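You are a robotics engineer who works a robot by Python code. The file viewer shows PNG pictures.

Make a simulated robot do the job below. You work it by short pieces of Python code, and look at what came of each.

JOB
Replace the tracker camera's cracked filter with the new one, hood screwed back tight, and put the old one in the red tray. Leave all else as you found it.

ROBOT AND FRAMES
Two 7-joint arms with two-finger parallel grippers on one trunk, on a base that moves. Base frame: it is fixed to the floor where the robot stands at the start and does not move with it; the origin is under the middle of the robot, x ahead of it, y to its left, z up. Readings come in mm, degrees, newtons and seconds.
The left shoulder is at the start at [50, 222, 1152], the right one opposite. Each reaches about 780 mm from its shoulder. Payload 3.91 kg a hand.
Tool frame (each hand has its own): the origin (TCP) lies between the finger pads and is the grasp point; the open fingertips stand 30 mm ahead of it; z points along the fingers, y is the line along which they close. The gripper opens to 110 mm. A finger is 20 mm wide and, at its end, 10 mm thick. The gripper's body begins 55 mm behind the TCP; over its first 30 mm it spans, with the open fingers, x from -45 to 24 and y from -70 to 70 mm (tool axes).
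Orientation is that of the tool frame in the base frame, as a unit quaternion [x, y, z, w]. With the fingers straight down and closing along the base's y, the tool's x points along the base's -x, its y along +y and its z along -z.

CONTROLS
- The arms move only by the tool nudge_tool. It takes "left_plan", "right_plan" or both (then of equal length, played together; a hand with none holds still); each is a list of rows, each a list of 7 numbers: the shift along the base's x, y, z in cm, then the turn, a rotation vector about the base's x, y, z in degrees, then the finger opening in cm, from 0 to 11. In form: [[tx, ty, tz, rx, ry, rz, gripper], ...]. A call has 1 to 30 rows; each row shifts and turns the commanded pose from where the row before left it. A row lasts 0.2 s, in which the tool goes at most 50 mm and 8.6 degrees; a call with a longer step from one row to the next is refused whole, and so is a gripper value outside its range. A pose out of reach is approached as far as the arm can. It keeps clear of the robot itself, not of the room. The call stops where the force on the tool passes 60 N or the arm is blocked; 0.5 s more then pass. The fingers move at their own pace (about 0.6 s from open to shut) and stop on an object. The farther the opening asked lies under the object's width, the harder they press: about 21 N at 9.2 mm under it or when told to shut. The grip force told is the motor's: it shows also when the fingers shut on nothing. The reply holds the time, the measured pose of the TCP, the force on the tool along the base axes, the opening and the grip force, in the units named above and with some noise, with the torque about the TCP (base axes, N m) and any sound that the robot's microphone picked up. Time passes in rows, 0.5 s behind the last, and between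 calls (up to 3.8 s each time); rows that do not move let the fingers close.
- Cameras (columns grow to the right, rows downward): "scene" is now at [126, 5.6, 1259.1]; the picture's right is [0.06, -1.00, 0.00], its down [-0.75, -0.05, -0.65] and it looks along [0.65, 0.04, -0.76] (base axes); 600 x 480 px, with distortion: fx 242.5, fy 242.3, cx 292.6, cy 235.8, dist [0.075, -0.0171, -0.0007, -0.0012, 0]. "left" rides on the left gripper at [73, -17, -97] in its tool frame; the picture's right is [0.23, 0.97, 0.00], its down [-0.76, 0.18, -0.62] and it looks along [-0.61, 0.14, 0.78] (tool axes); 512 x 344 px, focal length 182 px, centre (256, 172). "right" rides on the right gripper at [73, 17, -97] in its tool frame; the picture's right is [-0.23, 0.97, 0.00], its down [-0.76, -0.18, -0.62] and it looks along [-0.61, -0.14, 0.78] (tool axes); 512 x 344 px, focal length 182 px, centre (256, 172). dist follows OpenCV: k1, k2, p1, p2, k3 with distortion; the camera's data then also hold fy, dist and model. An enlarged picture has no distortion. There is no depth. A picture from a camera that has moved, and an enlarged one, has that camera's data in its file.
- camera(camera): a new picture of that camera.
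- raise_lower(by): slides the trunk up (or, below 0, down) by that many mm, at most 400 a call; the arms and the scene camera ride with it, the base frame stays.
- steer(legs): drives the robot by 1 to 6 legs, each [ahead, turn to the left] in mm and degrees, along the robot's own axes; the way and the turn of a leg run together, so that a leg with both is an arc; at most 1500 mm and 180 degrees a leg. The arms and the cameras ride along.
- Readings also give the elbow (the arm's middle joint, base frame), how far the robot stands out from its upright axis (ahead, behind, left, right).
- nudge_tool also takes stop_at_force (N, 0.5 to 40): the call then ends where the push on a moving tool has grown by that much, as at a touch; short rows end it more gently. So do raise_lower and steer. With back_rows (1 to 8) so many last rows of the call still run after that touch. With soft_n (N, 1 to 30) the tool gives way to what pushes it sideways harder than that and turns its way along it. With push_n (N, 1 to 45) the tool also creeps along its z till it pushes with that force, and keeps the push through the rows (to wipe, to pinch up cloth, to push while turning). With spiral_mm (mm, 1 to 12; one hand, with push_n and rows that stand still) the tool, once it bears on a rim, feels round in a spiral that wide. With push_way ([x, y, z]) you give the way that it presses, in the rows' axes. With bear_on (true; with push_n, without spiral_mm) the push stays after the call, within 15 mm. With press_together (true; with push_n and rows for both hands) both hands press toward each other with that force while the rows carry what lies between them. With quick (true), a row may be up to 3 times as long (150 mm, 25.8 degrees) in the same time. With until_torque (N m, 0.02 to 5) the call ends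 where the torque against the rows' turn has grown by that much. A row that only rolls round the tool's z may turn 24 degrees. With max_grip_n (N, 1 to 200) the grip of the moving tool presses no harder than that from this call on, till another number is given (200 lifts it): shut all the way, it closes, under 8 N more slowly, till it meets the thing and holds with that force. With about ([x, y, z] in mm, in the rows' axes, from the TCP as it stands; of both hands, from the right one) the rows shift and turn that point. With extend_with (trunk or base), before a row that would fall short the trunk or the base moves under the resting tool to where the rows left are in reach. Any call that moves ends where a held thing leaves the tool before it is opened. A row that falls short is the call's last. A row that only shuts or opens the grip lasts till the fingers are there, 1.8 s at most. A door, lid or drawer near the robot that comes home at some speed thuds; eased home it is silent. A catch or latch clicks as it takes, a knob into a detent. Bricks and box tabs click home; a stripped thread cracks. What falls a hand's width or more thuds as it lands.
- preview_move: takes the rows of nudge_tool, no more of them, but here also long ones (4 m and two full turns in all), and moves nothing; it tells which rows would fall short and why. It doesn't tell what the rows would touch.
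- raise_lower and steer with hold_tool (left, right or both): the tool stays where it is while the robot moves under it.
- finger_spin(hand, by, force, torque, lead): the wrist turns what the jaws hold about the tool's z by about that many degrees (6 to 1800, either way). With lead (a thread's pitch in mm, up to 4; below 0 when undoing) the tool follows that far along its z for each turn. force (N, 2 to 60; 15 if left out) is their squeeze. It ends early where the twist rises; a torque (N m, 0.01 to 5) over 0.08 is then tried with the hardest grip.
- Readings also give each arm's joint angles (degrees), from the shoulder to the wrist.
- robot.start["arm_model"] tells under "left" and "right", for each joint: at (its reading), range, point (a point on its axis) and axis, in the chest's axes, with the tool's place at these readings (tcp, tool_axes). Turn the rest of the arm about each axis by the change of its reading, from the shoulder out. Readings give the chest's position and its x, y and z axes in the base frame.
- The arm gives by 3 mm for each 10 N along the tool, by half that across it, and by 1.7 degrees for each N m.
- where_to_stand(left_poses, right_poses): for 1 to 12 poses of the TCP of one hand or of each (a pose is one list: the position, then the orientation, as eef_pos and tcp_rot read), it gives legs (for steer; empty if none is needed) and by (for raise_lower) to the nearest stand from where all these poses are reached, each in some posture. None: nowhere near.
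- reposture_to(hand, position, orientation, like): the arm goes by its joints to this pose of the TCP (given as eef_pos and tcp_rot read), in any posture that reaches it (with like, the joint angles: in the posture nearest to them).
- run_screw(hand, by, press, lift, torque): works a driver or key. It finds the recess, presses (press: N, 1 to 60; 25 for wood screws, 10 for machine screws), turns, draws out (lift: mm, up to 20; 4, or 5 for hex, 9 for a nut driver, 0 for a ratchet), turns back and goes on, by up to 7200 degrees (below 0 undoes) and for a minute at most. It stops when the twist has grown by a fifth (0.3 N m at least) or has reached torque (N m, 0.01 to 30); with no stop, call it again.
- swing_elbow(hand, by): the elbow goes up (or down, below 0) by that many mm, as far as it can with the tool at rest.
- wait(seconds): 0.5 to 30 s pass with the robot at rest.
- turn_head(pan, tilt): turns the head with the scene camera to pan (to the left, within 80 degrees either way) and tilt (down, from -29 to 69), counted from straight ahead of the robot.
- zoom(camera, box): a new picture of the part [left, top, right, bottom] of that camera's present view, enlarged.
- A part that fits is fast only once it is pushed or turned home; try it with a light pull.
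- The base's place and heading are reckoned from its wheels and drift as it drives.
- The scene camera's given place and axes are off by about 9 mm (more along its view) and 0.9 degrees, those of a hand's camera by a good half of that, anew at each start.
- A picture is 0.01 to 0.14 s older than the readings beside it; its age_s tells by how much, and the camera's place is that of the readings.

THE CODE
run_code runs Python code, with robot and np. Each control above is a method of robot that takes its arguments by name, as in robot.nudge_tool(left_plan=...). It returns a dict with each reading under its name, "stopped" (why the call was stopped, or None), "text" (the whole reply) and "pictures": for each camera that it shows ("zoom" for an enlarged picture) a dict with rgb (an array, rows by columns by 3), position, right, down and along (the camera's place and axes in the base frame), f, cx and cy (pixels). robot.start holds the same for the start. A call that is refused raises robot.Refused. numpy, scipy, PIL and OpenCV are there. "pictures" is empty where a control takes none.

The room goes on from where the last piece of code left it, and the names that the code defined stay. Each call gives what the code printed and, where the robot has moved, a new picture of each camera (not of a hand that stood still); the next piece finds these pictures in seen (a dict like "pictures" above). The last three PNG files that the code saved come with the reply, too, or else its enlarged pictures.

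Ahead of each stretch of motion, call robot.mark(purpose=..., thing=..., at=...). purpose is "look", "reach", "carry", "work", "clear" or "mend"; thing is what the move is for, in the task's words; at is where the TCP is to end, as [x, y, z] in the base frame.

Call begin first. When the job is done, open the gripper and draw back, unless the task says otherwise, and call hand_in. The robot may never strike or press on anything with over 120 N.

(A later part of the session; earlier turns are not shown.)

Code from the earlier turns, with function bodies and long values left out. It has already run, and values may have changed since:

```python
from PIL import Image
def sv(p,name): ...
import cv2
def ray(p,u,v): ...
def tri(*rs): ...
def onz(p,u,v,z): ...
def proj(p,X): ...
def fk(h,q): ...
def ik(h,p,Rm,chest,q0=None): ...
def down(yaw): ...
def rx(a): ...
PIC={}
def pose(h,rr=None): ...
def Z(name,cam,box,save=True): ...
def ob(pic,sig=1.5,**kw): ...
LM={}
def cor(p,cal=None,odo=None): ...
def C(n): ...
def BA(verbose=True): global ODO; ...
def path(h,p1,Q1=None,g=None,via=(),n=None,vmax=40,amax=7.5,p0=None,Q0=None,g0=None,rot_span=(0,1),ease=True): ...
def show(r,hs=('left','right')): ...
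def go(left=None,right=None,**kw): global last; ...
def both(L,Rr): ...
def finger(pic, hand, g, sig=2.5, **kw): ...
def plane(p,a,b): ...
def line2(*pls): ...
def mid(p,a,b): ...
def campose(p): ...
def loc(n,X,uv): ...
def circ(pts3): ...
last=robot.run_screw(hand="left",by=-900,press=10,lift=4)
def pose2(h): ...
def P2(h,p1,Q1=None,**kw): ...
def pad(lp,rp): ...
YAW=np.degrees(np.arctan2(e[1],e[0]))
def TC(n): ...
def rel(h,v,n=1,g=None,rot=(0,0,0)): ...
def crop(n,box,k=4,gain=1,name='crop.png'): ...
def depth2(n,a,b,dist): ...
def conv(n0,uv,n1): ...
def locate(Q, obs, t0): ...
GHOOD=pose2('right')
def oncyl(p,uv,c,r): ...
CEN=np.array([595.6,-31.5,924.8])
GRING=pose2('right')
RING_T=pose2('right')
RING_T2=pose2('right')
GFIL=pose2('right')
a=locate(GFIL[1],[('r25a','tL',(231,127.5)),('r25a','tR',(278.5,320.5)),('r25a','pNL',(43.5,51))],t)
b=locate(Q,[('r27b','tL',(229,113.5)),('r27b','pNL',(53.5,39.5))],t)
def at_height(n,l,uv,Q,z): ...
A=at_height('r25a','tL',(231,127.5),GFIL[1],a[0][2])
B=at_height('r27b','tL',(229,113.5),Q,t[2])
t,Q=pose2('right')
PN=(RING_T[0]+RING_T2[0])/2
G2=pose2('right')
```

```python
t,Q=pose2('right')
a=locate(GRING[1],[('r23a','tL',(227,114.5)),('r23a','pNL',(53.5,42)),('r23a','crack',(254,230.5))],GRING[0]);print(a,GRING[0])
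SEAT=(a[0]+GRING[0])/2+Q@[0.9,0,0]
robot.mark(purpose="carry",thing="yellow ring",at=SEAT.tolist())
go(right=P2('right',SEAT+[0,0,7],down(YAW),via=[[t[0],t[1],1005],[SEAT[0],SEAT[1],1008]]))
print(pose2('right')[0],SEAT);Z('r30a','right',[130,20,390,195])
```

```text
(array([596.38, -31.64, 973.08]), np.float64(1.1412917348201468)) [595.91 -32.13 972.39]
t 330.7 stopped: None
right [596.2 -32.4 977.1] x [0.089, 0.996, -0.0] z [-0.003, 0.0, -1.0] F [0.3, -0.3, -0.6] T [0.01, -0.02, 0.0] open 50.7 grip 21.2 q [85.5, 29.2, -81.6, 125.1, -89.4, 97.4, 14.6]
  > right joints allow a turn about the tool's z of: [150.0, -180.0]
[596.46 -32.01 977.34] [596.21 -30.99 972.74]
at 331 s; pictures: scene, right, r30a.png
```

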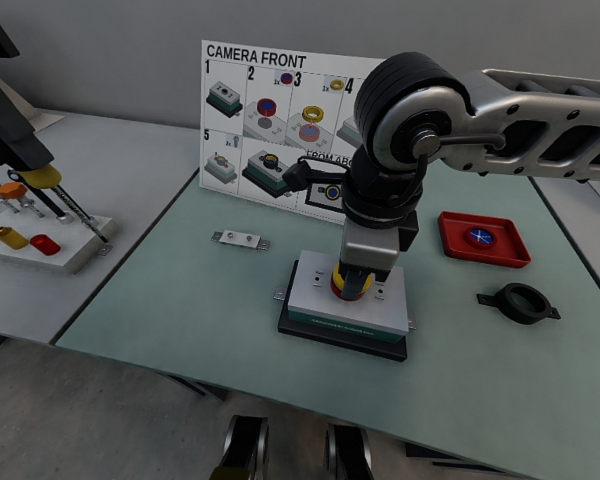

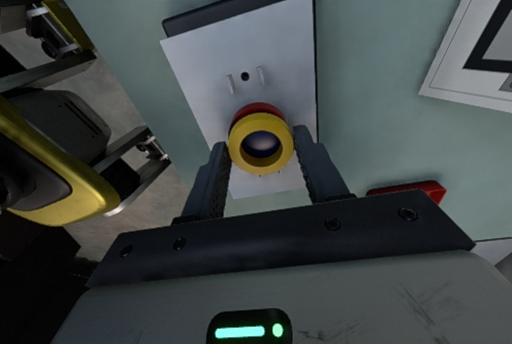

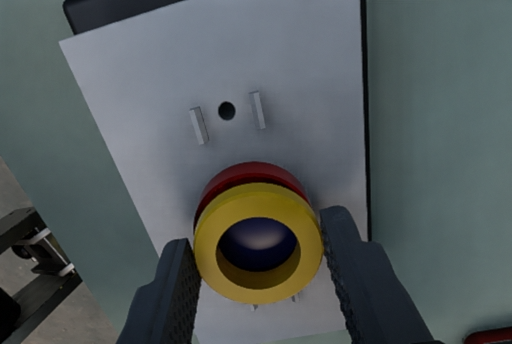

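```python
robot.mark(purpose="work",thing="yellow ring",at=SEAT.tolist())
go(right=rel('right',[0,0,0],2),push_n=7,spiral_mm=2.5)
print(pose2('right')[0]);Z('r31a','right',[130,20,390,195]);Z('s31a','scene',[305,250,395,315])
```

```text
t 342.8 stopped: stopped in row 2 (right hand): it sank and bears again, or is held from two sides; the commanded pose is now the measured one
right [596.3 -31.5 970.2] x [0.081, 0.997, 0.011] z [-0.014, 0.012, -1.0] F [-0.2, 1.4, 1.5] T [0.05, 0.0, -0.02] open 50.7 grip 20.8 q [84.2, 29.7, -81.7, 125.2, -90.3, 96.6, 13.8]
  > right joints allow a turn about the tool's z of: [160.0, -180.0]
  > the right tool went since the first touch: [-1.3, -0.1, -5.0]
  > stopped in row 2 (right hand): it sank and bears again, or is held from two sides; the commanded pose is now the measured one
[595.73 -31.06 970.48]
at 343 s; pictures: scene, right, r31a.png, s31a.png
```

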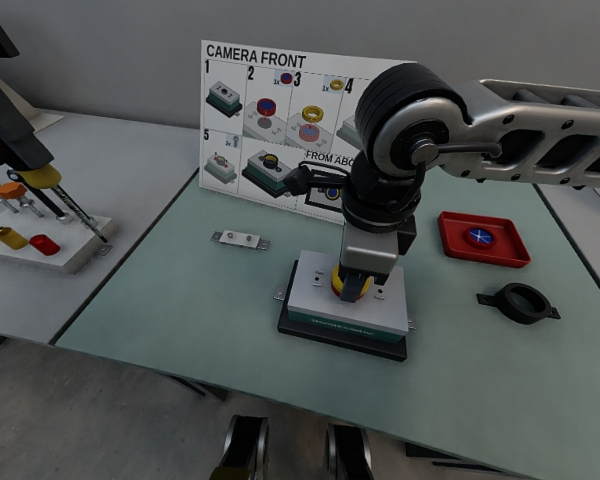

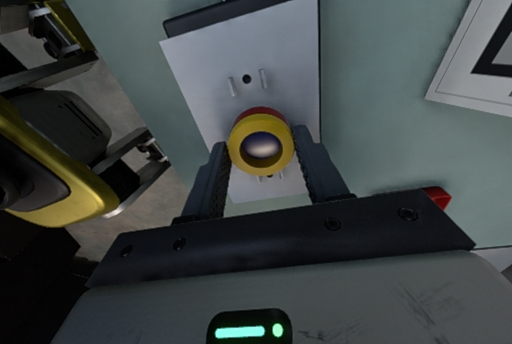

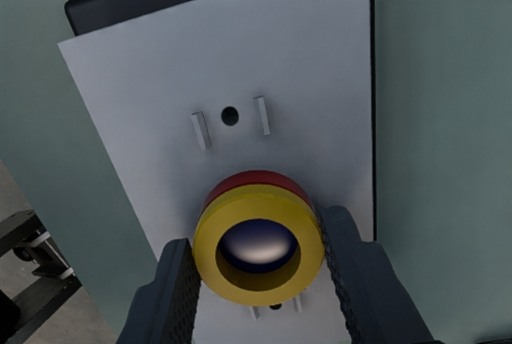

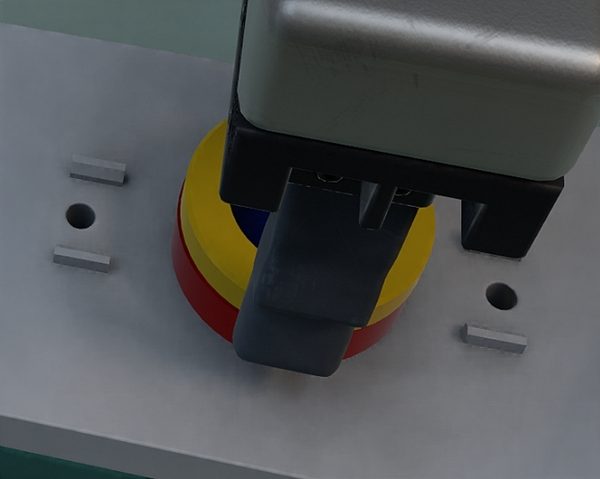

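```python
t,Q=pose2('right')
robot.mark(purpose="clear",thing="yellow ring",at=t.tolist())
go(right=[[0]*6+[7.4]])
PN=np.array([639.6,-315.1,888.6])
robot.mark(purpose="reach",thing="hood",at=PN.tolist())
go(right=P2('right',PN,down(YAW),via=[[t[0],t[1],1012],[PN[0],PN[1],995]])+[[0]*7])
G3=pose2('right');print(G3[0],PN);Z('r32a','right',[130,20,390,195]);Z('s32a','scene',[305,250,395,315])
```

```text
t 343.4 stopped: None
right [596.9 -33.2 970.3] x [0.081, 0.997, 0.009] z [-0.012, 0.01, -1.0] F [0.4, 0.2, 0.2] T [0.0, 0.03, 0.01] open 73.9 grip 0.1 q [84.2, 29.8, -81.7, 125.1, -90.3, 96.6, 13.5]
  > right joints allow a turn about the tool's z of: [160.0, -180.0]
t 347.1 stopped: None
right [ 637.9 -314.9  888.5] x [0.081, 0.997, -0.006] z [0.003, -0.006, -1.0] F [0.7, 0.8, 0.3] T [-0.03, 0.02, 0.02] open 59.1 grip 21.4 q [65.8, 83.1, -79.0, 122.6, -99.8, 80.9, -41.3]
  > right joints allow a turn about the tool's z of: [210.0, -130.0]
[ 638.52 -315.3   888.93] [ 639.6 -315.1  888.6]
at 347 s; pictures: scene, right, r32a.png, s32a.png
```

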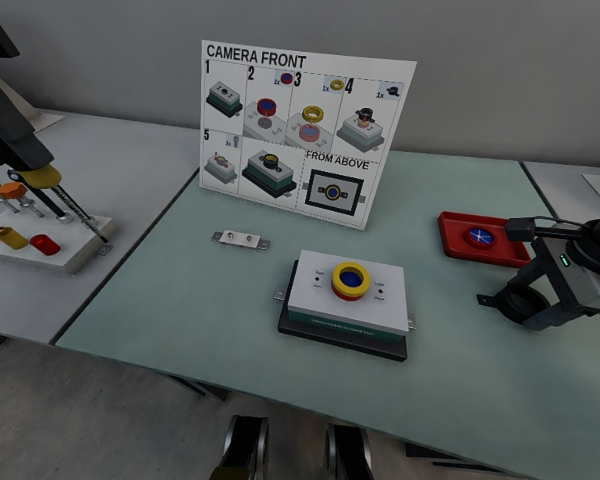

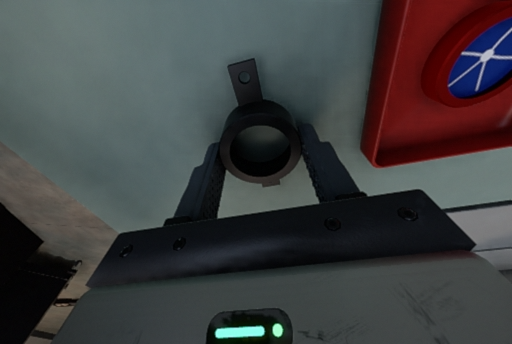

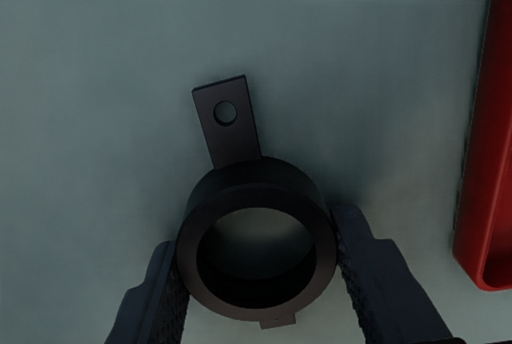

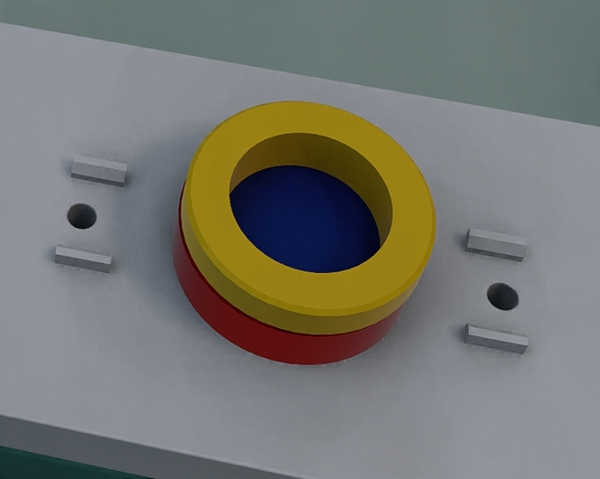

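```python
p=loc('s32a',(LM['tL']+LM['tR'])/2,proj(C('s32a'),(onz(C('s32a'),82,216,924.8)+onz(C('s32a'),502.5,296,924.8))/2))
RC=circ(np.array([onz(p,*uv,949) for uv in ((230,190),(298,133),(392,212),(324,272))]));print('ring',RC)
a=locate(GHOOD[1],[('r20a','eLN',(193,97)),('r20a','eLF',(247,83)),('r20a','pNL',(43,38)),('r20a','crack',(256,238))],GHOOD[0]);print(a,GHOOD[0])
p=TC('r32a');zt=888.9-850.7-27.6
hc=circ(np.array([onz(p,*uv,zt) for uv in ((196,256),(256,207),(316,252),(260,307))]));eh=onz(p,225,112,888.9-850.7-5.2)
p0=TC('r20a');zt0=a[0][2]-952.4
print('now',hc,eh,'then',circ(np.array([onz(p0,*uv,zt0) for uv in ((197,260),(257,212),(317,256),(261,312))])),onz(p0,226.5,118,a[0][2]-930),GHOOD[1].T@(CEN-a[0]))
```

```text
ring [595.13 -32.38  16.76]
(array([595.1 , -32.87, 964.45]), np.float64(1.125975280909835)) [595.   -33.08 962.2 ]
now [ 4.75  0.14 21.2 ] [49.91 -0.01 33.  ] then [ 1.56 -0.15 21.85] [47.77 -0.15 34.45] [ 1.39  0.24 39.65]
at 347 s; pictures: none, as the robot has not moved
```

```python
t,Q=pose2('right');tg=np.array([595.1,-35.9,993.])
robot.mark(purpose="carry",thing="hood",at=[595.2,-35.2,963])
go(right=P2('right',tg,down(YAW),via=[[t[0],t[1],1015],[tg[0],tg[1],1022]]))
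t,Q=pose2('right');print(t,tg,np.degrees(np.arctan2(Q[1,0],Q[0,0])));Z('r33a','right',[130,20,390,195]);Z('s33a','scene',[305,250,395,315])
```

```text
t 350.0 stopped: None
right [594.1 -36.6 993.4] x [0.081, 0.997, 0.0] z [0.003, -0.0, -1.0] F [0.3, -0.7, 0.4] T [-0.01, 0.01, -0.03] open 59.1 grip 21.2 q [90.2, 30.5, -82.6, 126.0, -85.6, 96.0, 14.4]
  > right joints allow a turn about the tool's z of: [160.0, -180.0]
[594.69 -37.5  993.98] [595.1 -35.9 993. ] 85.36144590091358
at 350 s; pictures: scene, right, r33a.png, s33a.png
```

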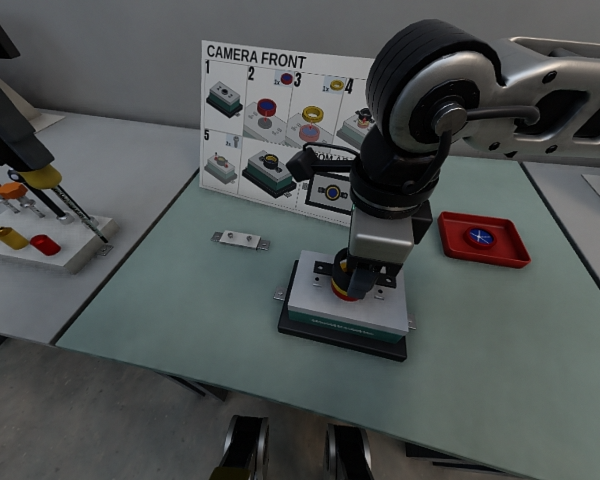

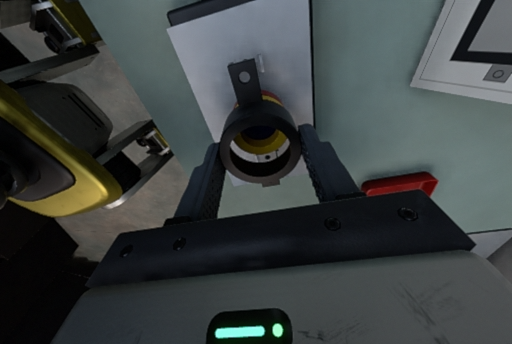

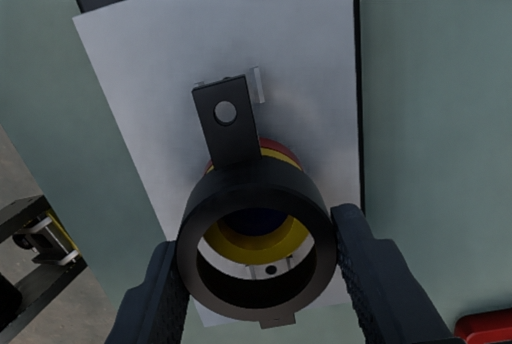

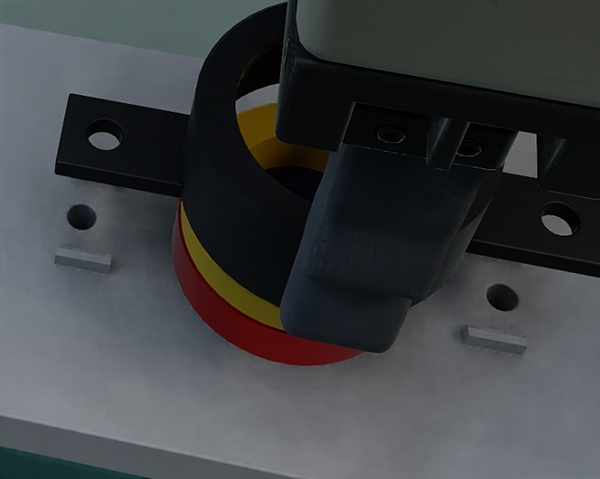

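```python
p=C('s33a');A=onz(p,81.5,216.5,924.8);B=onz(p,502.5,297,924.8);print((A+B)/2,np.linalg.norm(A-B),np.degrees(np.arctan2(*(A-B)[1::-1])))
for z in (959,961,963):
    a=onz(p,105.5,134,z);b=onz(p,560,218,z);print(z,(a+b)/2-(A+B)/2,np.linalg.norm(a-b),np.degrees(np.arctan2(*(a-b)[1::-1])))
print(locate(Q,[('r33a','tR',(271.5,270)),('r33a','pNL',(71.5,18)),('r33a','pNR',(205,327))],t))
```

```text
[595.56 -31.77 924.8 ] 92.3598534156889 85.26749465350467
959 [-0.03 -2.68 34.2 ] 92.14041928101564 85.14658227882408
961 [-1.33 -2.3  36.2 ] 91.50453437936979 85.14658227882401
963 [-2.64 -1.92 38.2 ] 90.86864947772389 85.1465822788241
(array([594.65, -37.44, 994.08]), np.float64(0.3589061461563226))
at 350 s; pictures: none, as the robot has not moved
```

```python
robot.mark(purpose="work",thing="hood",at=[595.0,-35.0,963])
go(right=rel('right',[0.1,2.0,-3]))
go(right=rel('right',[0,0,0],2),push_n=8,spiral_mm=2.5)
print(pose2('right')[0]);Z('r34a','right',[130,20,390,195]);Z('s34a','scene',[305,250,395,315])
```

```text
t 350.6 stopped: None
right [594.3 -34.9 989.4] x [0.081, 0.997, -0.003] z [-0.0, -0.003, -1.0] F [-1.0, -0.5, 0.3] T [0.01, -0.01, 0.01] open 59.1 grip 21.7 q [89.8, 29.9, -83.0, 125.7, -86.2, 95.7, 14.6]
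  > right joints allow a turn about the tool's z of: [160.0, -180.0]
t 358.1 stopped: stopped in row 2 (right hand): it sank and bears again, or is held from two sides; the commanded pose is now the measured one
right [595.3 -36.1 963.8] x [0.086, 0.996, 0.01] z [-0.004, 0.01, -1.0] F [-2.7, 2.5, -0.5] T [0.08, 0.08, -0.06] open 59.1 grip 20.9 q [86.5, 31.0, -85.4, 126.1, -90.6, 93.4, 13.8]
  > right joints allow a turn about the tool's z of: [160.0, -180.0]
  > the right tool went since the first touch: [0.7, -1.9, 0.1]
  > stopped in row 2 (right hand): it sank and bears again, or is held from two sides; the commanded pose is now the measured one
[595.72 -36.88 964.31]
at 358 s; pictures: scene, right, r34a.png, s34a.png
```

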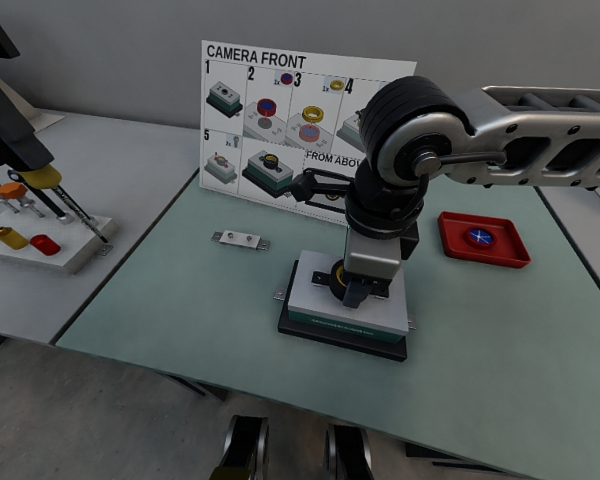

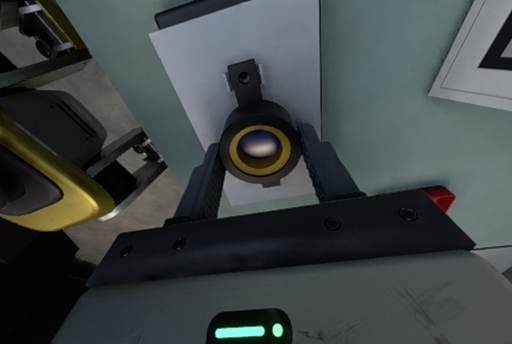

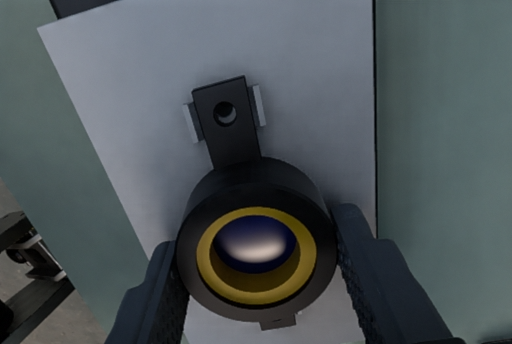

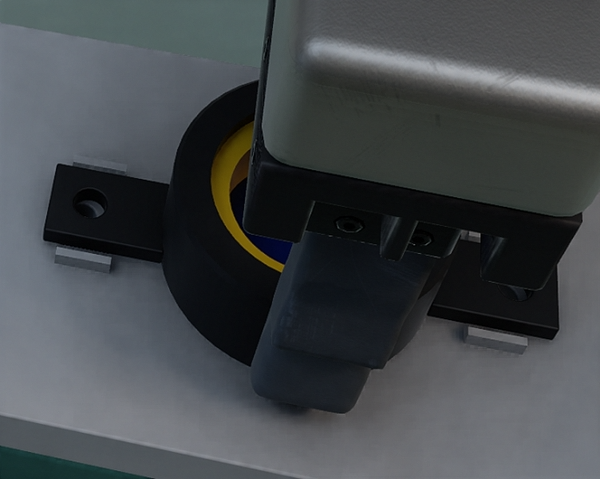

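```python
go(right=rel('right',[-0.2,1.4,0]))
print(pose2('right')[0]);Z('r35a','right',[130,20,390,195],False);Z('s35a','scene',[305,250,395,315])
im=[cv2.resize((255*(PIC[n]['rgb'][65:165,175:285]/255.)**.6).astype(np.uint8),None,fx=3.5,fy=3.5,interpolation=cv2.INTER_CUBIC) for n in ('r20a','r34a','r35a')]
Image.fromarray(np.hstack(im)).save('c1.png')
Z('r35b','right',[212,55,276,98])
```

```text
t 358.4 stopped: None
right [595.3 -36.  963.8] x [0.086, 0.996, 0.01] z [-0.004, 0.01, -1.0] F [-1.4, -0.6, 1.2] T [0.01, 0.05, -0.01] open 59.1 grip 20.9 q [86.5, 30.9, -85.4, 126.1, -90.6, 93.5, 13.9]
  > right joints allow a turn about the tool's z of: [160.0, -180.0]
[595.72 -36.72 964.29]
at 358 s; pictures: scene, s35a.png, c1.png, r35b.png
```

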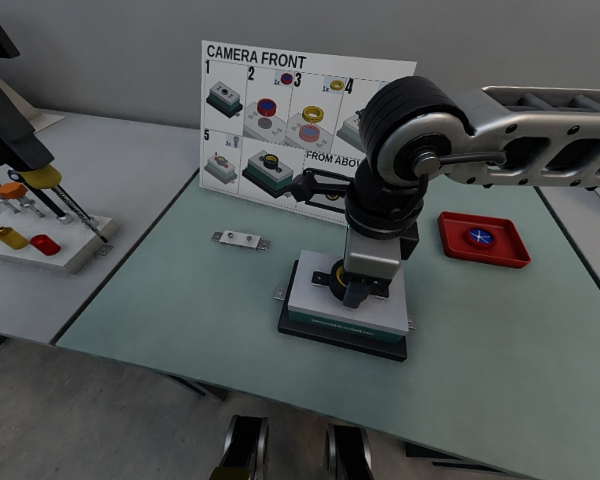

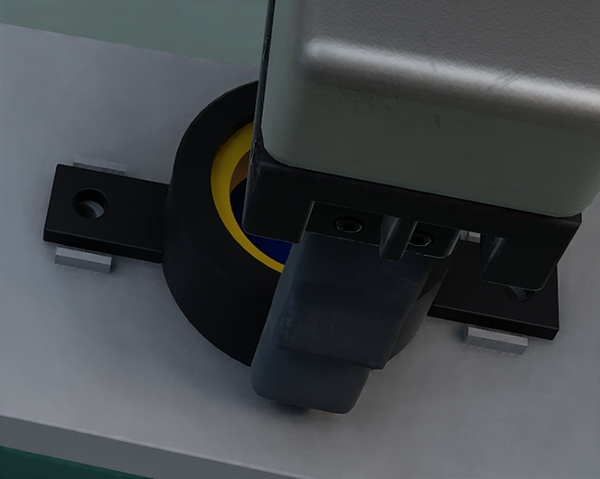

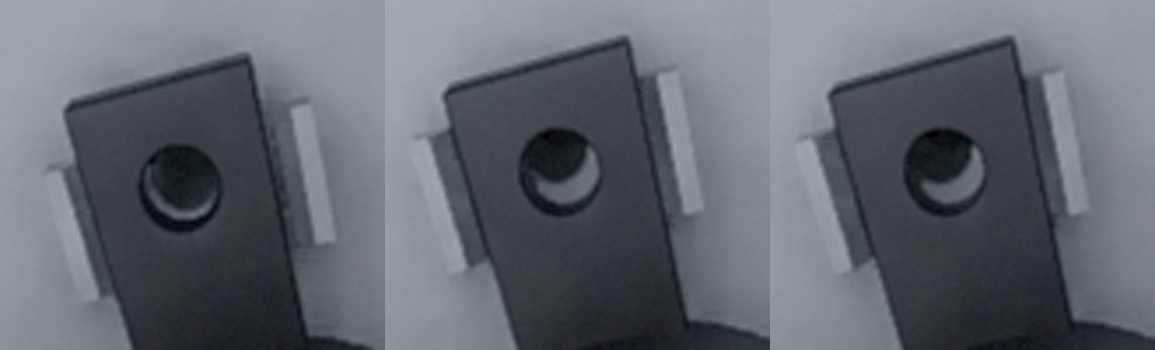

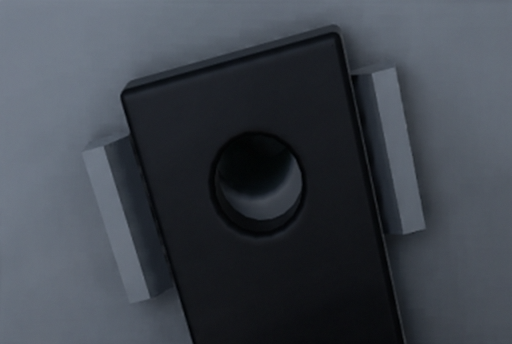

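```python
go(right=rel('right',[-0.3,1.5,0]))
print(pose2('right')[0]);Z('r36a','right',[130,20,390,195],False);Z('s36a','scene',[305,250,395,315])
im=[cv2.resize((255*(PIC[n]['rgb'][65:165,175:285]/255.)**.6).astype(np.uint8),None,fx=3.5,fy=3.5,interpolation=cv2.INTER_CUBIC) for n in ('r20a','r35a','r36a')]
Image.fromarray(np.hstack(im)).save('c1.png')
```

```text
t 358.8 stopped: None
right [596.1 -35.1 964.5] x [0.086, 0.996, 0.007] z [-0.001, 0.007, -1.0] F [-0.9, 0.3, -0.3] T [-0.02, 0.06, 0.01] open 59.1 grip 21.4 q [86.5, 30.6, -85.4, 126.1, -90.8, 93.6, 14.3]
  > right joints allow a turn about the tool's z of: [160.0, -180.0]
[595.86 -35.47 963.69]
at 359 s; pictures: scene, s36a.png, c1.png
```

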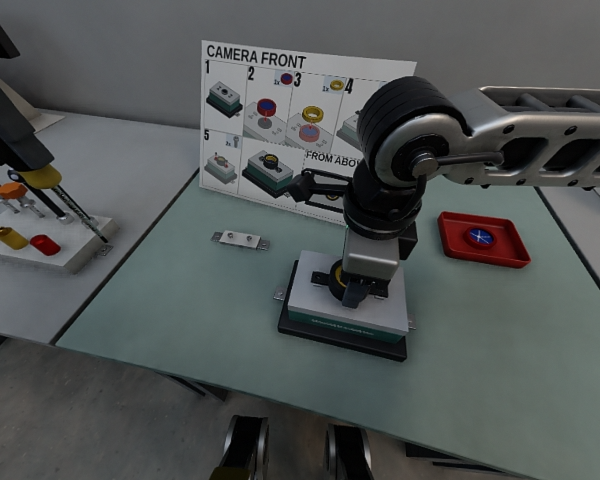

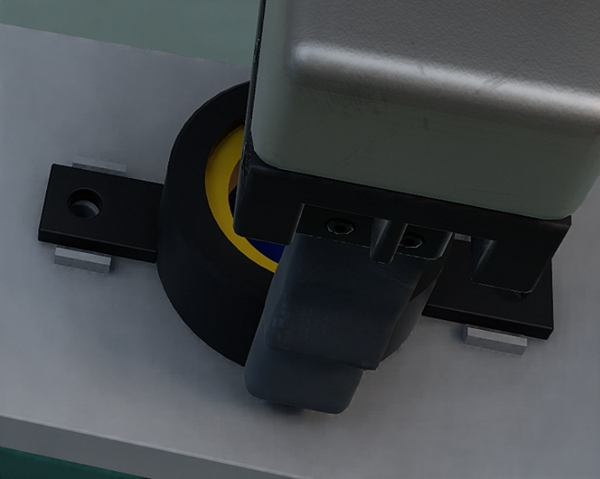

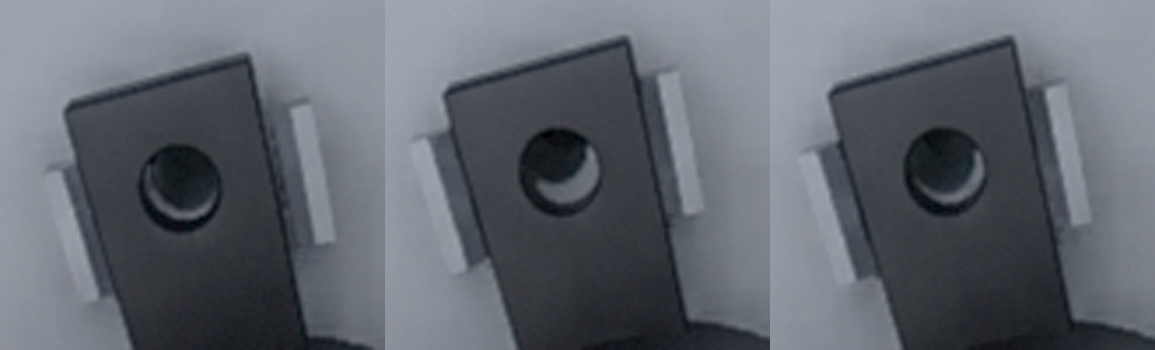

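```python
t,Q=pose2('right')
robot.mark(purpose="clear",thing="hood",at=t.tolist())
go(right=[[0]*6+[7.2]])
Z('s37z','scene',[215,220,275,268])
PN=np.array([711.2,159.3,902.])
robot.mark(purpose="reach",thing="right hood screw in the holder",at=[711.2,159.3,894.3])
rp=P2('right',PN,down(YAW),g=22,via=[[t[0],t[1],1020],[PN[0],PN[1],990]])
for r_ in rp[:2]: r_[6]=7.2
go(right=rp)
t,Q=pose2('right');print(t,PN);Z('r37a','right',[220,100,310,160]);Z('s37a','scene',[305,250,395,315])
```

```text
t 359.4 stopped: None
right [596.2 -35.  964.7] x [0.086, 0.996, 0.007] z [-0.001, 0.007, -1.0] F [1.0, -0.9, -0.4] T [0.01, 0.02, 0.02] open 72.0 grip 0.1 q [86.5, 30.6, -85.5, 126.1, -90.8, 93.6, 14.3]
  > right joints allow a turn about the tool's z of: [160.0, -180.0]
t 362.1 stopped: None
right [711.4 161.  901.2] x [0.086, 0.996, 0.001] z [-0.001, 0.001, -1.0] F [0.3, -0.6, -0.1] T [-0.02, -0.03, -0.02] open 21.7 grip 0.0 q [83.0, -10.1, -92.1, 62.9, -95.8, 86.0, -7.8]
  > right joints allow a turn about the tool's z of: [180.0, -160.0]
[711.6  160.51 901.51] [711.2 159.3 902. ]
at 362 s; pictures: scene, right, s37z.png, r37a.png, s37a.png
```

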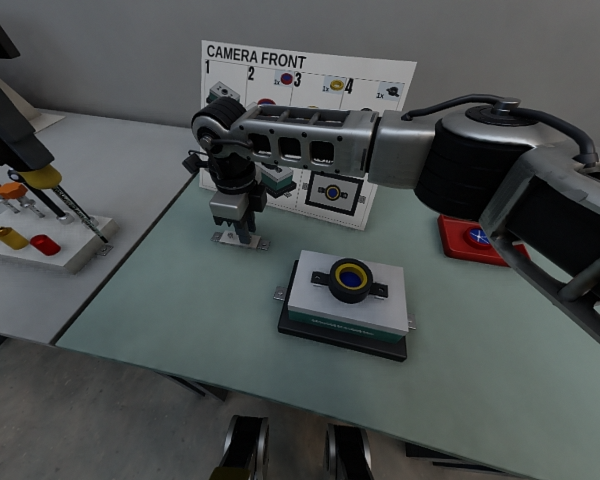

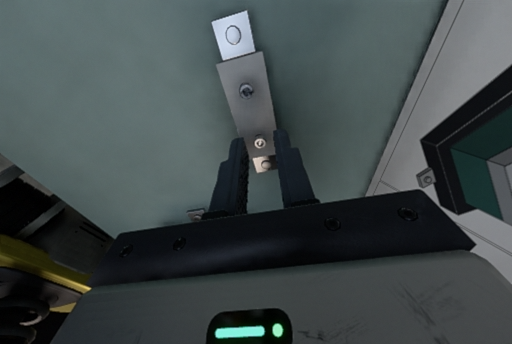

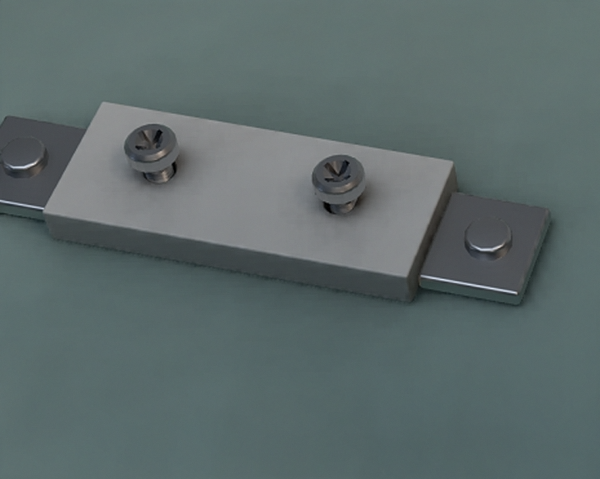

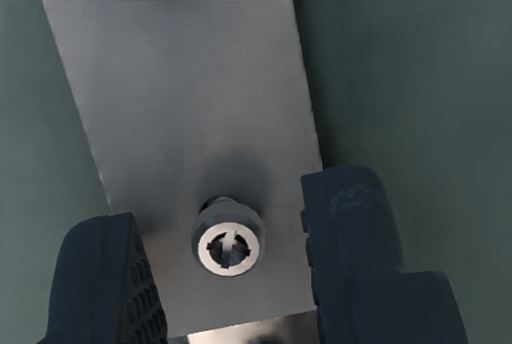

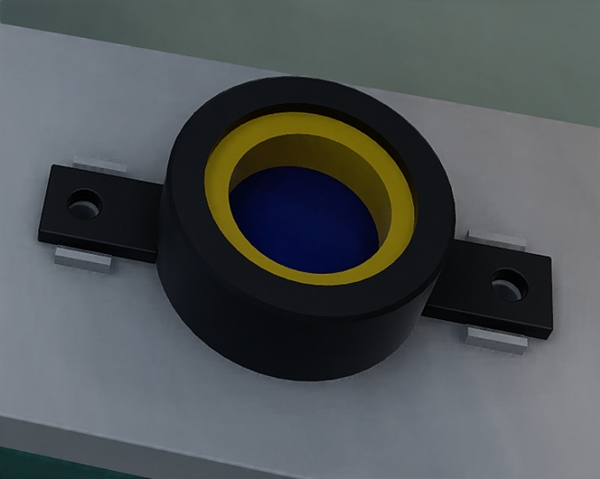

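```python
s=onz(TC('r37a'),228.5,249,t[2]-868.7);print(s)
go(right=rel('right',Q@(s-[0,0,25.3]),1,g=18)+[[0]*7])
t,Q=pose2('right');print(t);Z('r38a','right',[220,100,310,160])
if 6<last['right_opening']<11:
    tg=np.array([591.8,-77.7,979.5])
    robot.mark(purpose="carry",thing="right hood screw",at=[591.8,-77.7,963])
    rp=rel('right',[0,0,12],2)+path('right',tg,down(YAW),p0=t+[0,0,12],Q0=Q,via=[[t[0],t[1],1010],[tg[0],tg[1],1035]])
    go(right=rp)
    t,Q=pose2('right');print(t,tg);Z('r38b','right',[220,100,310,160],False);crop('r38b',[150,140,320,320],3,2.0,'c1.png')
```

```text
[-0.29 -0.42 32.81]
t 363.2 stopped: None
right [711.5 159.5 892.6] x [0.081, 0.997, 0.0] z [0.0, 0.0, -1.0] F [-0.8, 0.1, 1.1] T [-0.01, 0.02, 0.01] open 9.6 grip 20.9 q [82.2, -10.2, -92.6, 62.6, -96.1, 85.3, -8.3]
  > right joints allow a turn about the tool's z of: [180.0, -160.0]
[711.77 159.87 893.43]
t 366.4 stopped: None
right [591.4 -75.  981.5] x [0.081, 0.997, 0.0] z [0.0, 0.0, -1.0] F [0.2, -0.3, 0.2] T [0.03, -0.03, 0.01] open 9.6 grip 20.8 q [86.9, 39.0, -81.6, 131.2, -87.5, 96.4, 10.8]
  > right joints allow a turn about the tool's z of: [160.0, -180.0]
[591.77 -75.67 981.93] [591.8 -77.7 979.5]
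at 366 s; pictures: scene, right, r38a.png, c1.png
```

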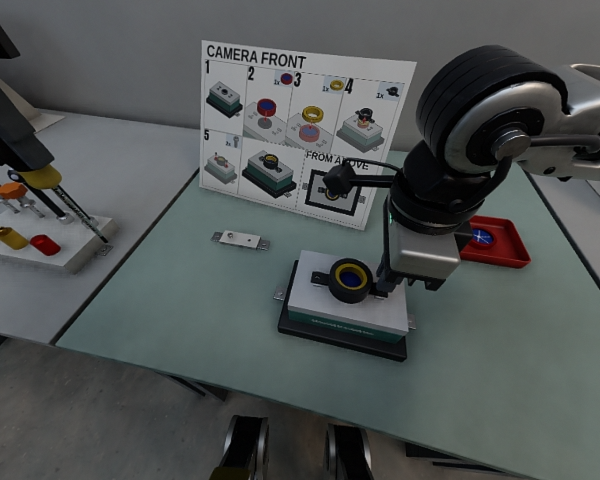

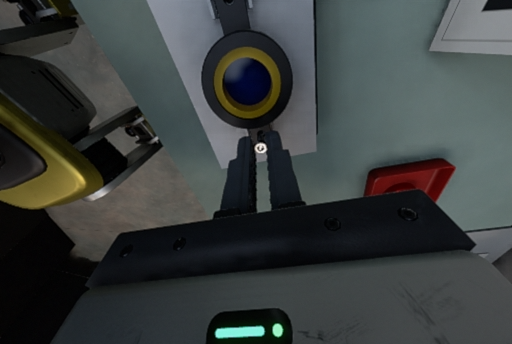

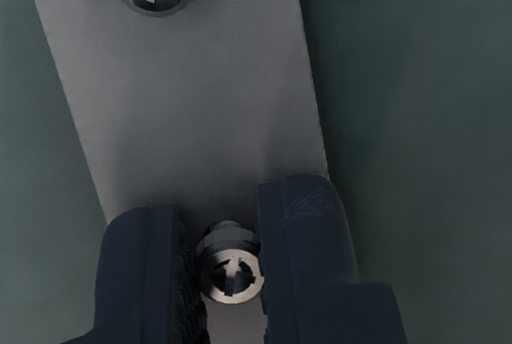

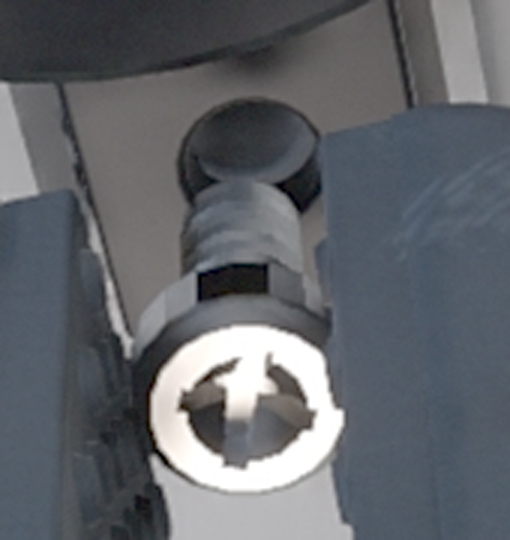

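```python
p=TC('r38b');h=onz(p,234.3,194.3,t[2]-930);tp=onz(p,229,200,43)-[2.45,0,0];print(h,tp,onz(p,232,276,24.8))
v=Q@(h+[0.3,0,0]-tp-[0,0,3]);print(v)
go(right=rel('right',v))
go(right=rel('right',[0,0,0],2),push_n=4,spiral_mm=2.5)
t1,_=pose2('right');print(t1)
Z('r39b','right',[220,100,310,160],False);crop('r39b',[120,140,350,340],3,2.0,'c2.png')
```

```text
[-1.81  0.57 51.93] [-0.43  0.36 43.  ] [ 0.07 -0.   24.8 ]
[ 0.12 -1.08 -5.93]
t 366.9 stopped: None
right [590.5 -76.8 974.7] x [0.081, 0.997, 0.0] z [0.0, 0.0, -1.0] F [0.2, -0.1, 0.6] T [0.01, 0.01, 0.01] open 9.6 grip 20.8 q [86.1, 39.3, -82.2, 131.6, -88.6, 95.9, 10.7]
  > right joints allow a turn about the tool's z of: [160.0, -180.0]
t 372.7 stopped: stopped in row 2 (right hand): it sank and bears again, or is held from two sides; the commanded pose is now the measured one
right [591.4 -76.  962.5] x [0.078, 0.997, -0.009] z [-0.003, -0.008, -1.0] F [-2.1, -1.0, 0.2] T [-0.02, 0.06, -0.04] open 9.6 grip 21.2 q [84.6, 39.0, -83.5, 131.2, -90.9, 95.4, 10.4]
  > right joints allow a turn about the tool's z of: [160.0, -180.0]
  > the right tool went since the first touch: [1.5, 0.2, -5.0]
  > stopped in row 2 (right hand): it sank and bears again, or is held from two sides; the commanded pose is now the measured one
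[592.21 -76.14 962.2 ]
at 373 s; pictures: scene, right, c2.png
```

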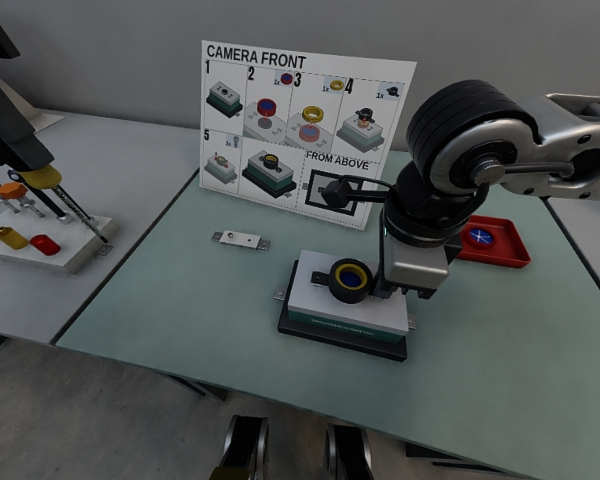

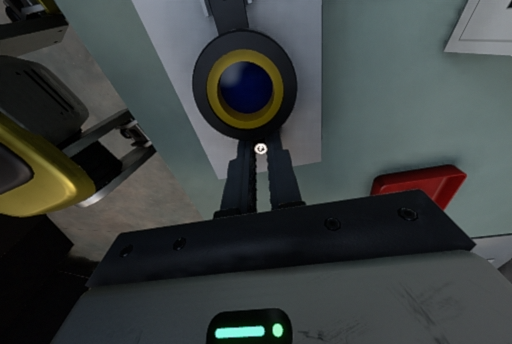

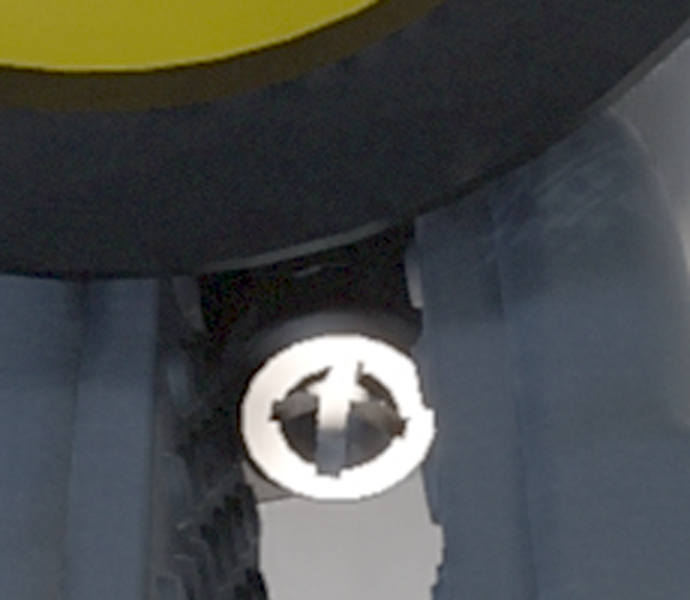

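```python
t,Q=pose2('right')
robot.mark(purpose="clear",thing="right hood screw",at=t.tolist())
go(right=[[0]*6+[2.0]])
t,Q=pose2('right')
PN=np.array([714.3,199.6,902.])
robot.mark(purpose="reach",thing="left hood screw in the holder",at=[714.3,199.6,894.3])
go(right=P2('right',PN,down(YAW),via=[[t[0],t[1]-1,1025],[PN[0],PN[1],995]]))
t,Q=pose2('right');print(t,PN);Z('r40a','right',[220,100,310,160]);Z('s40a','scene',[305,250,395,315])
```

```text
t 373.5 stopped: None
right [593.6 -76.1 963.9] x [0.078, 0.997, -0.009] z [-0.003, -0.008, -1.0] F [1.2, 0.7, -0.7] T [0.0, 0.01, 0.03] open 19.6 grip 0.1 q [84.6, 39.0, -83.5, 131.0, -90.9, 95.4, 10.2]
  > right joints allow a turn about the tool's z of: [160.0, -180.0]
t 376.5 stopped: None
right [712.6 199.  899. ] x [0.081, 0.997, -0.003] z [0.006, -0.003, -1.0] F [-1.0, -0.3, -0.5] T [-0.01, 0.04, -0.03] open 19.6 grip 0.1 q [82.3, -19.8, -91.9, 49.1, -96.1, 85.9, -12.2]
  > right joints allow a turn about the tool's z of: [180.0, -160.0]
[712.51 198.94 898.98] [714.3 199.6 902. ]
at 377 s; pictures: scene, right, r40a.png, s40a.png
```

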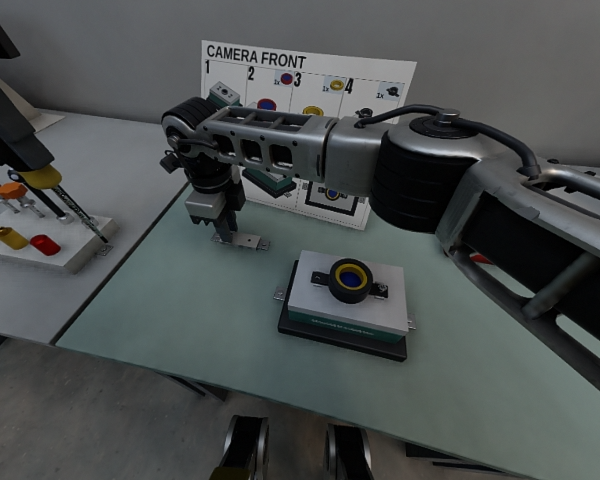

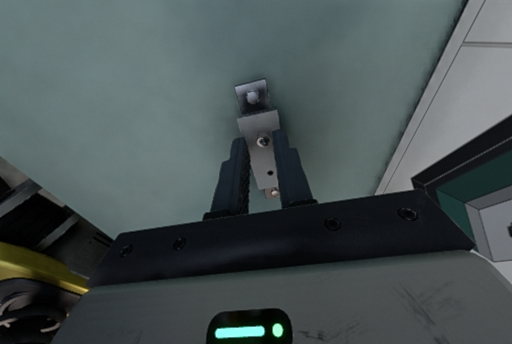

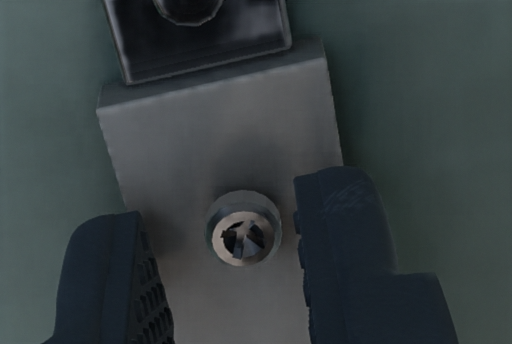

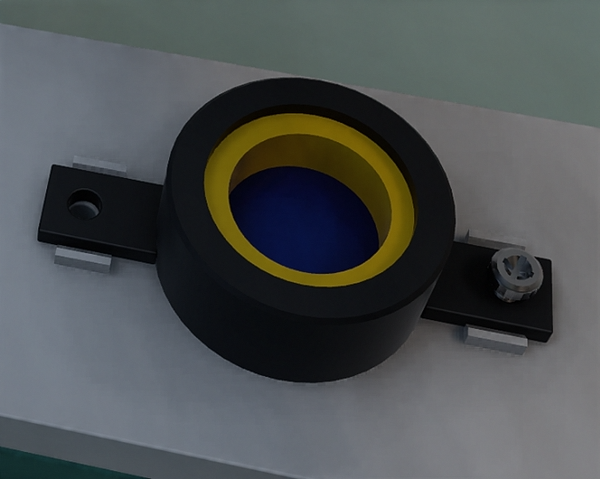

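```python
a=locate(Q,[('r40a','bNL',(95,112)),('r40a','bFL',(325,57))],t);print(a)
s=onz(TC('r40a'),243,238,(t[2]+a[0][2])/2-868.7);print(s)
go(right=rel('right',Q@(s-[0,0,25.3]),1,g=16)+[[0]*7])
t,Q=pose2('right');print(t);Z('r41a','right',[220,100,310,160])
if 6<last['right_opening']<11:
    tg=np.array([599.35,13.6,978.5])
    robot.mark(purpose="carry",thing="left hood screw",at=[599.35,14.4,963])
    rp=rel('right',[0,0,12],2)+path('right',tg,down(YAW),p0=t+[0,0,12],Q0=Q,via=[[t[0],t[1],995],[tg[0],tg[1]+3,1015]])
    go(right=rp)
    t,Q=pose2('right');print(t,tg);Z('r41b','right',[220,100,310,160],False);crop('r41b',[150,110,320,320],3,2.0,'c1.png')
```

```text
(array([712.43, 197.86, 897.34]), np.float64(0.01849983278731189))
[ 2.88  2.26 29.46]
t 377.4 stopped: None
right [715.2 201.6 895.3] x [0.089, 0.996, -0.004] z [0.004, -0.004, -1.0] F [-0.9, -0.2, -0.2] T [0.03, -0.03, -0.02] open 9.4 grip 21.2 q [82.0, -21.0, -92.1, 46.6, -96.2, 85.6, -13.0]
  > right joints allow a turn about the tool's z of: [180.0, -150.0]
[714.69 201.76 895.37]
t 380.2 stopped: None
right [600.5  12.4 976.8] x [0.081, 0.997, 0.003] z [0.003, 0.003, -1.0] F [0.1, -0.5, -0.1] T [-0.05, -0.01, 0.01] open 9.4 grip 20.4 q [88.0, 20.2, -84.4, 118.1, -89.6, 95.1, 16.4]
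  > right joints allow a turn about the tool's z of: [150.0, -180.0]
[600.3   13.28 977.15] [599.35  13.6  978.5 ]
at 380 s; pictures: scene, right, r41a.png, c1.png
```

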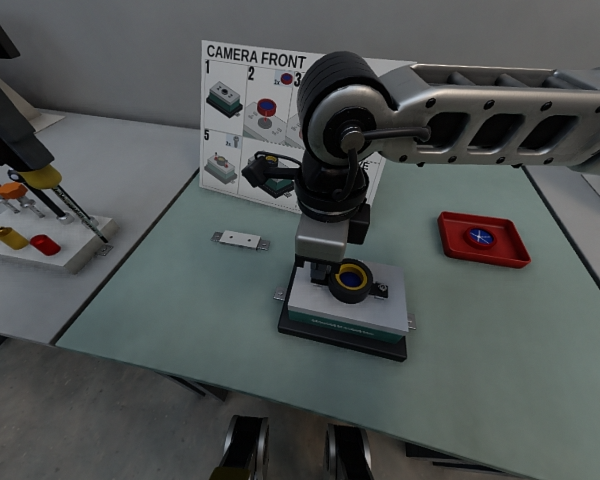

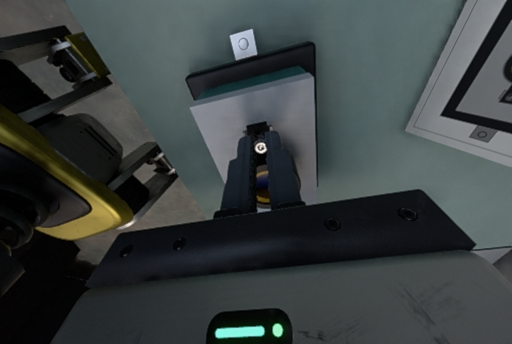

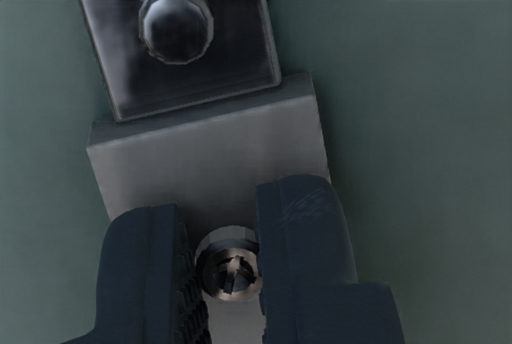

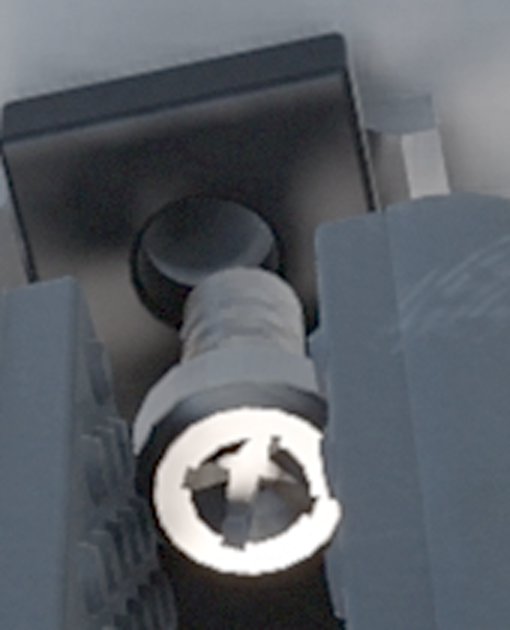

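```python
p=TC('r41b');h=onz(p,150+208/3,110+265/3,t[2]-930);tp=onz(p,150+240/3,110+267/3,44.2)-[2.45,0,0];print(h,tp,onz(p,232,273.5,26))
v=Q@(h+[0.3,-0.2,0]-tp-[0,0,2.4]);print(v)
go(right=rel('right',v))
go(right=rel('right',[0,0,0],2),push_n=4,spiral_mm=2.5)
t1,_=pose2('right');print(t1)
Z('r42b','right',[220,100,310,160],False);crop('r42b',[120,140,350,340],3,2.0,'c2.png')
```

```text
[ 0.49 -1.4  47.15] [-0.92  0.43 44.2 ] [-0.27 -0.05 26.  ]
[-1.89  1.87 -0.56]
t 380.8 stopped: None
right [598.6  15.8 977.9] x [0.081, 0.997, 0.003] z [0.003, 0.003, -1.0] F [-0.6, 0.1, -0.2] T [0.04, 0.01, 0.01] open 9.4 grip 20.8 q [88.1, 19.7, -84.3, 118.0, -89.4, 95.3, 16.9]
  > right joints allow a turn about the tool's z of: [150.0, -180.0]
t 387.5 stopped: stopped in row 2 (right hand): it sank and bears again, or is held from two sides; the commanded pose is now the measured one
right [600.1  16.1 965.8] x [0.081, 0.997, -0.004] z [-0.004, -0.004, -1.0] F [-0.2, -0.3, -0.4] T [-0.02, 0.07, -0.02] open 9.4 grip 21.6 q [86.7, 19.7, -85.6, 117.7, -90.9, 94.5, 16.4]
  > right joints allow a turn about the tool's z of: [150.0, -180.0]
  > the right tool went since the first touch: [0.2, 0.1, -0.2]
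  > stopped in row 2 (right hand): it sank and bears again, or is held from two sides; the commanded pose is now the measured one
[600.05  15.7  965.16]
at 388 s; pictures: scene, right, c2.png
```

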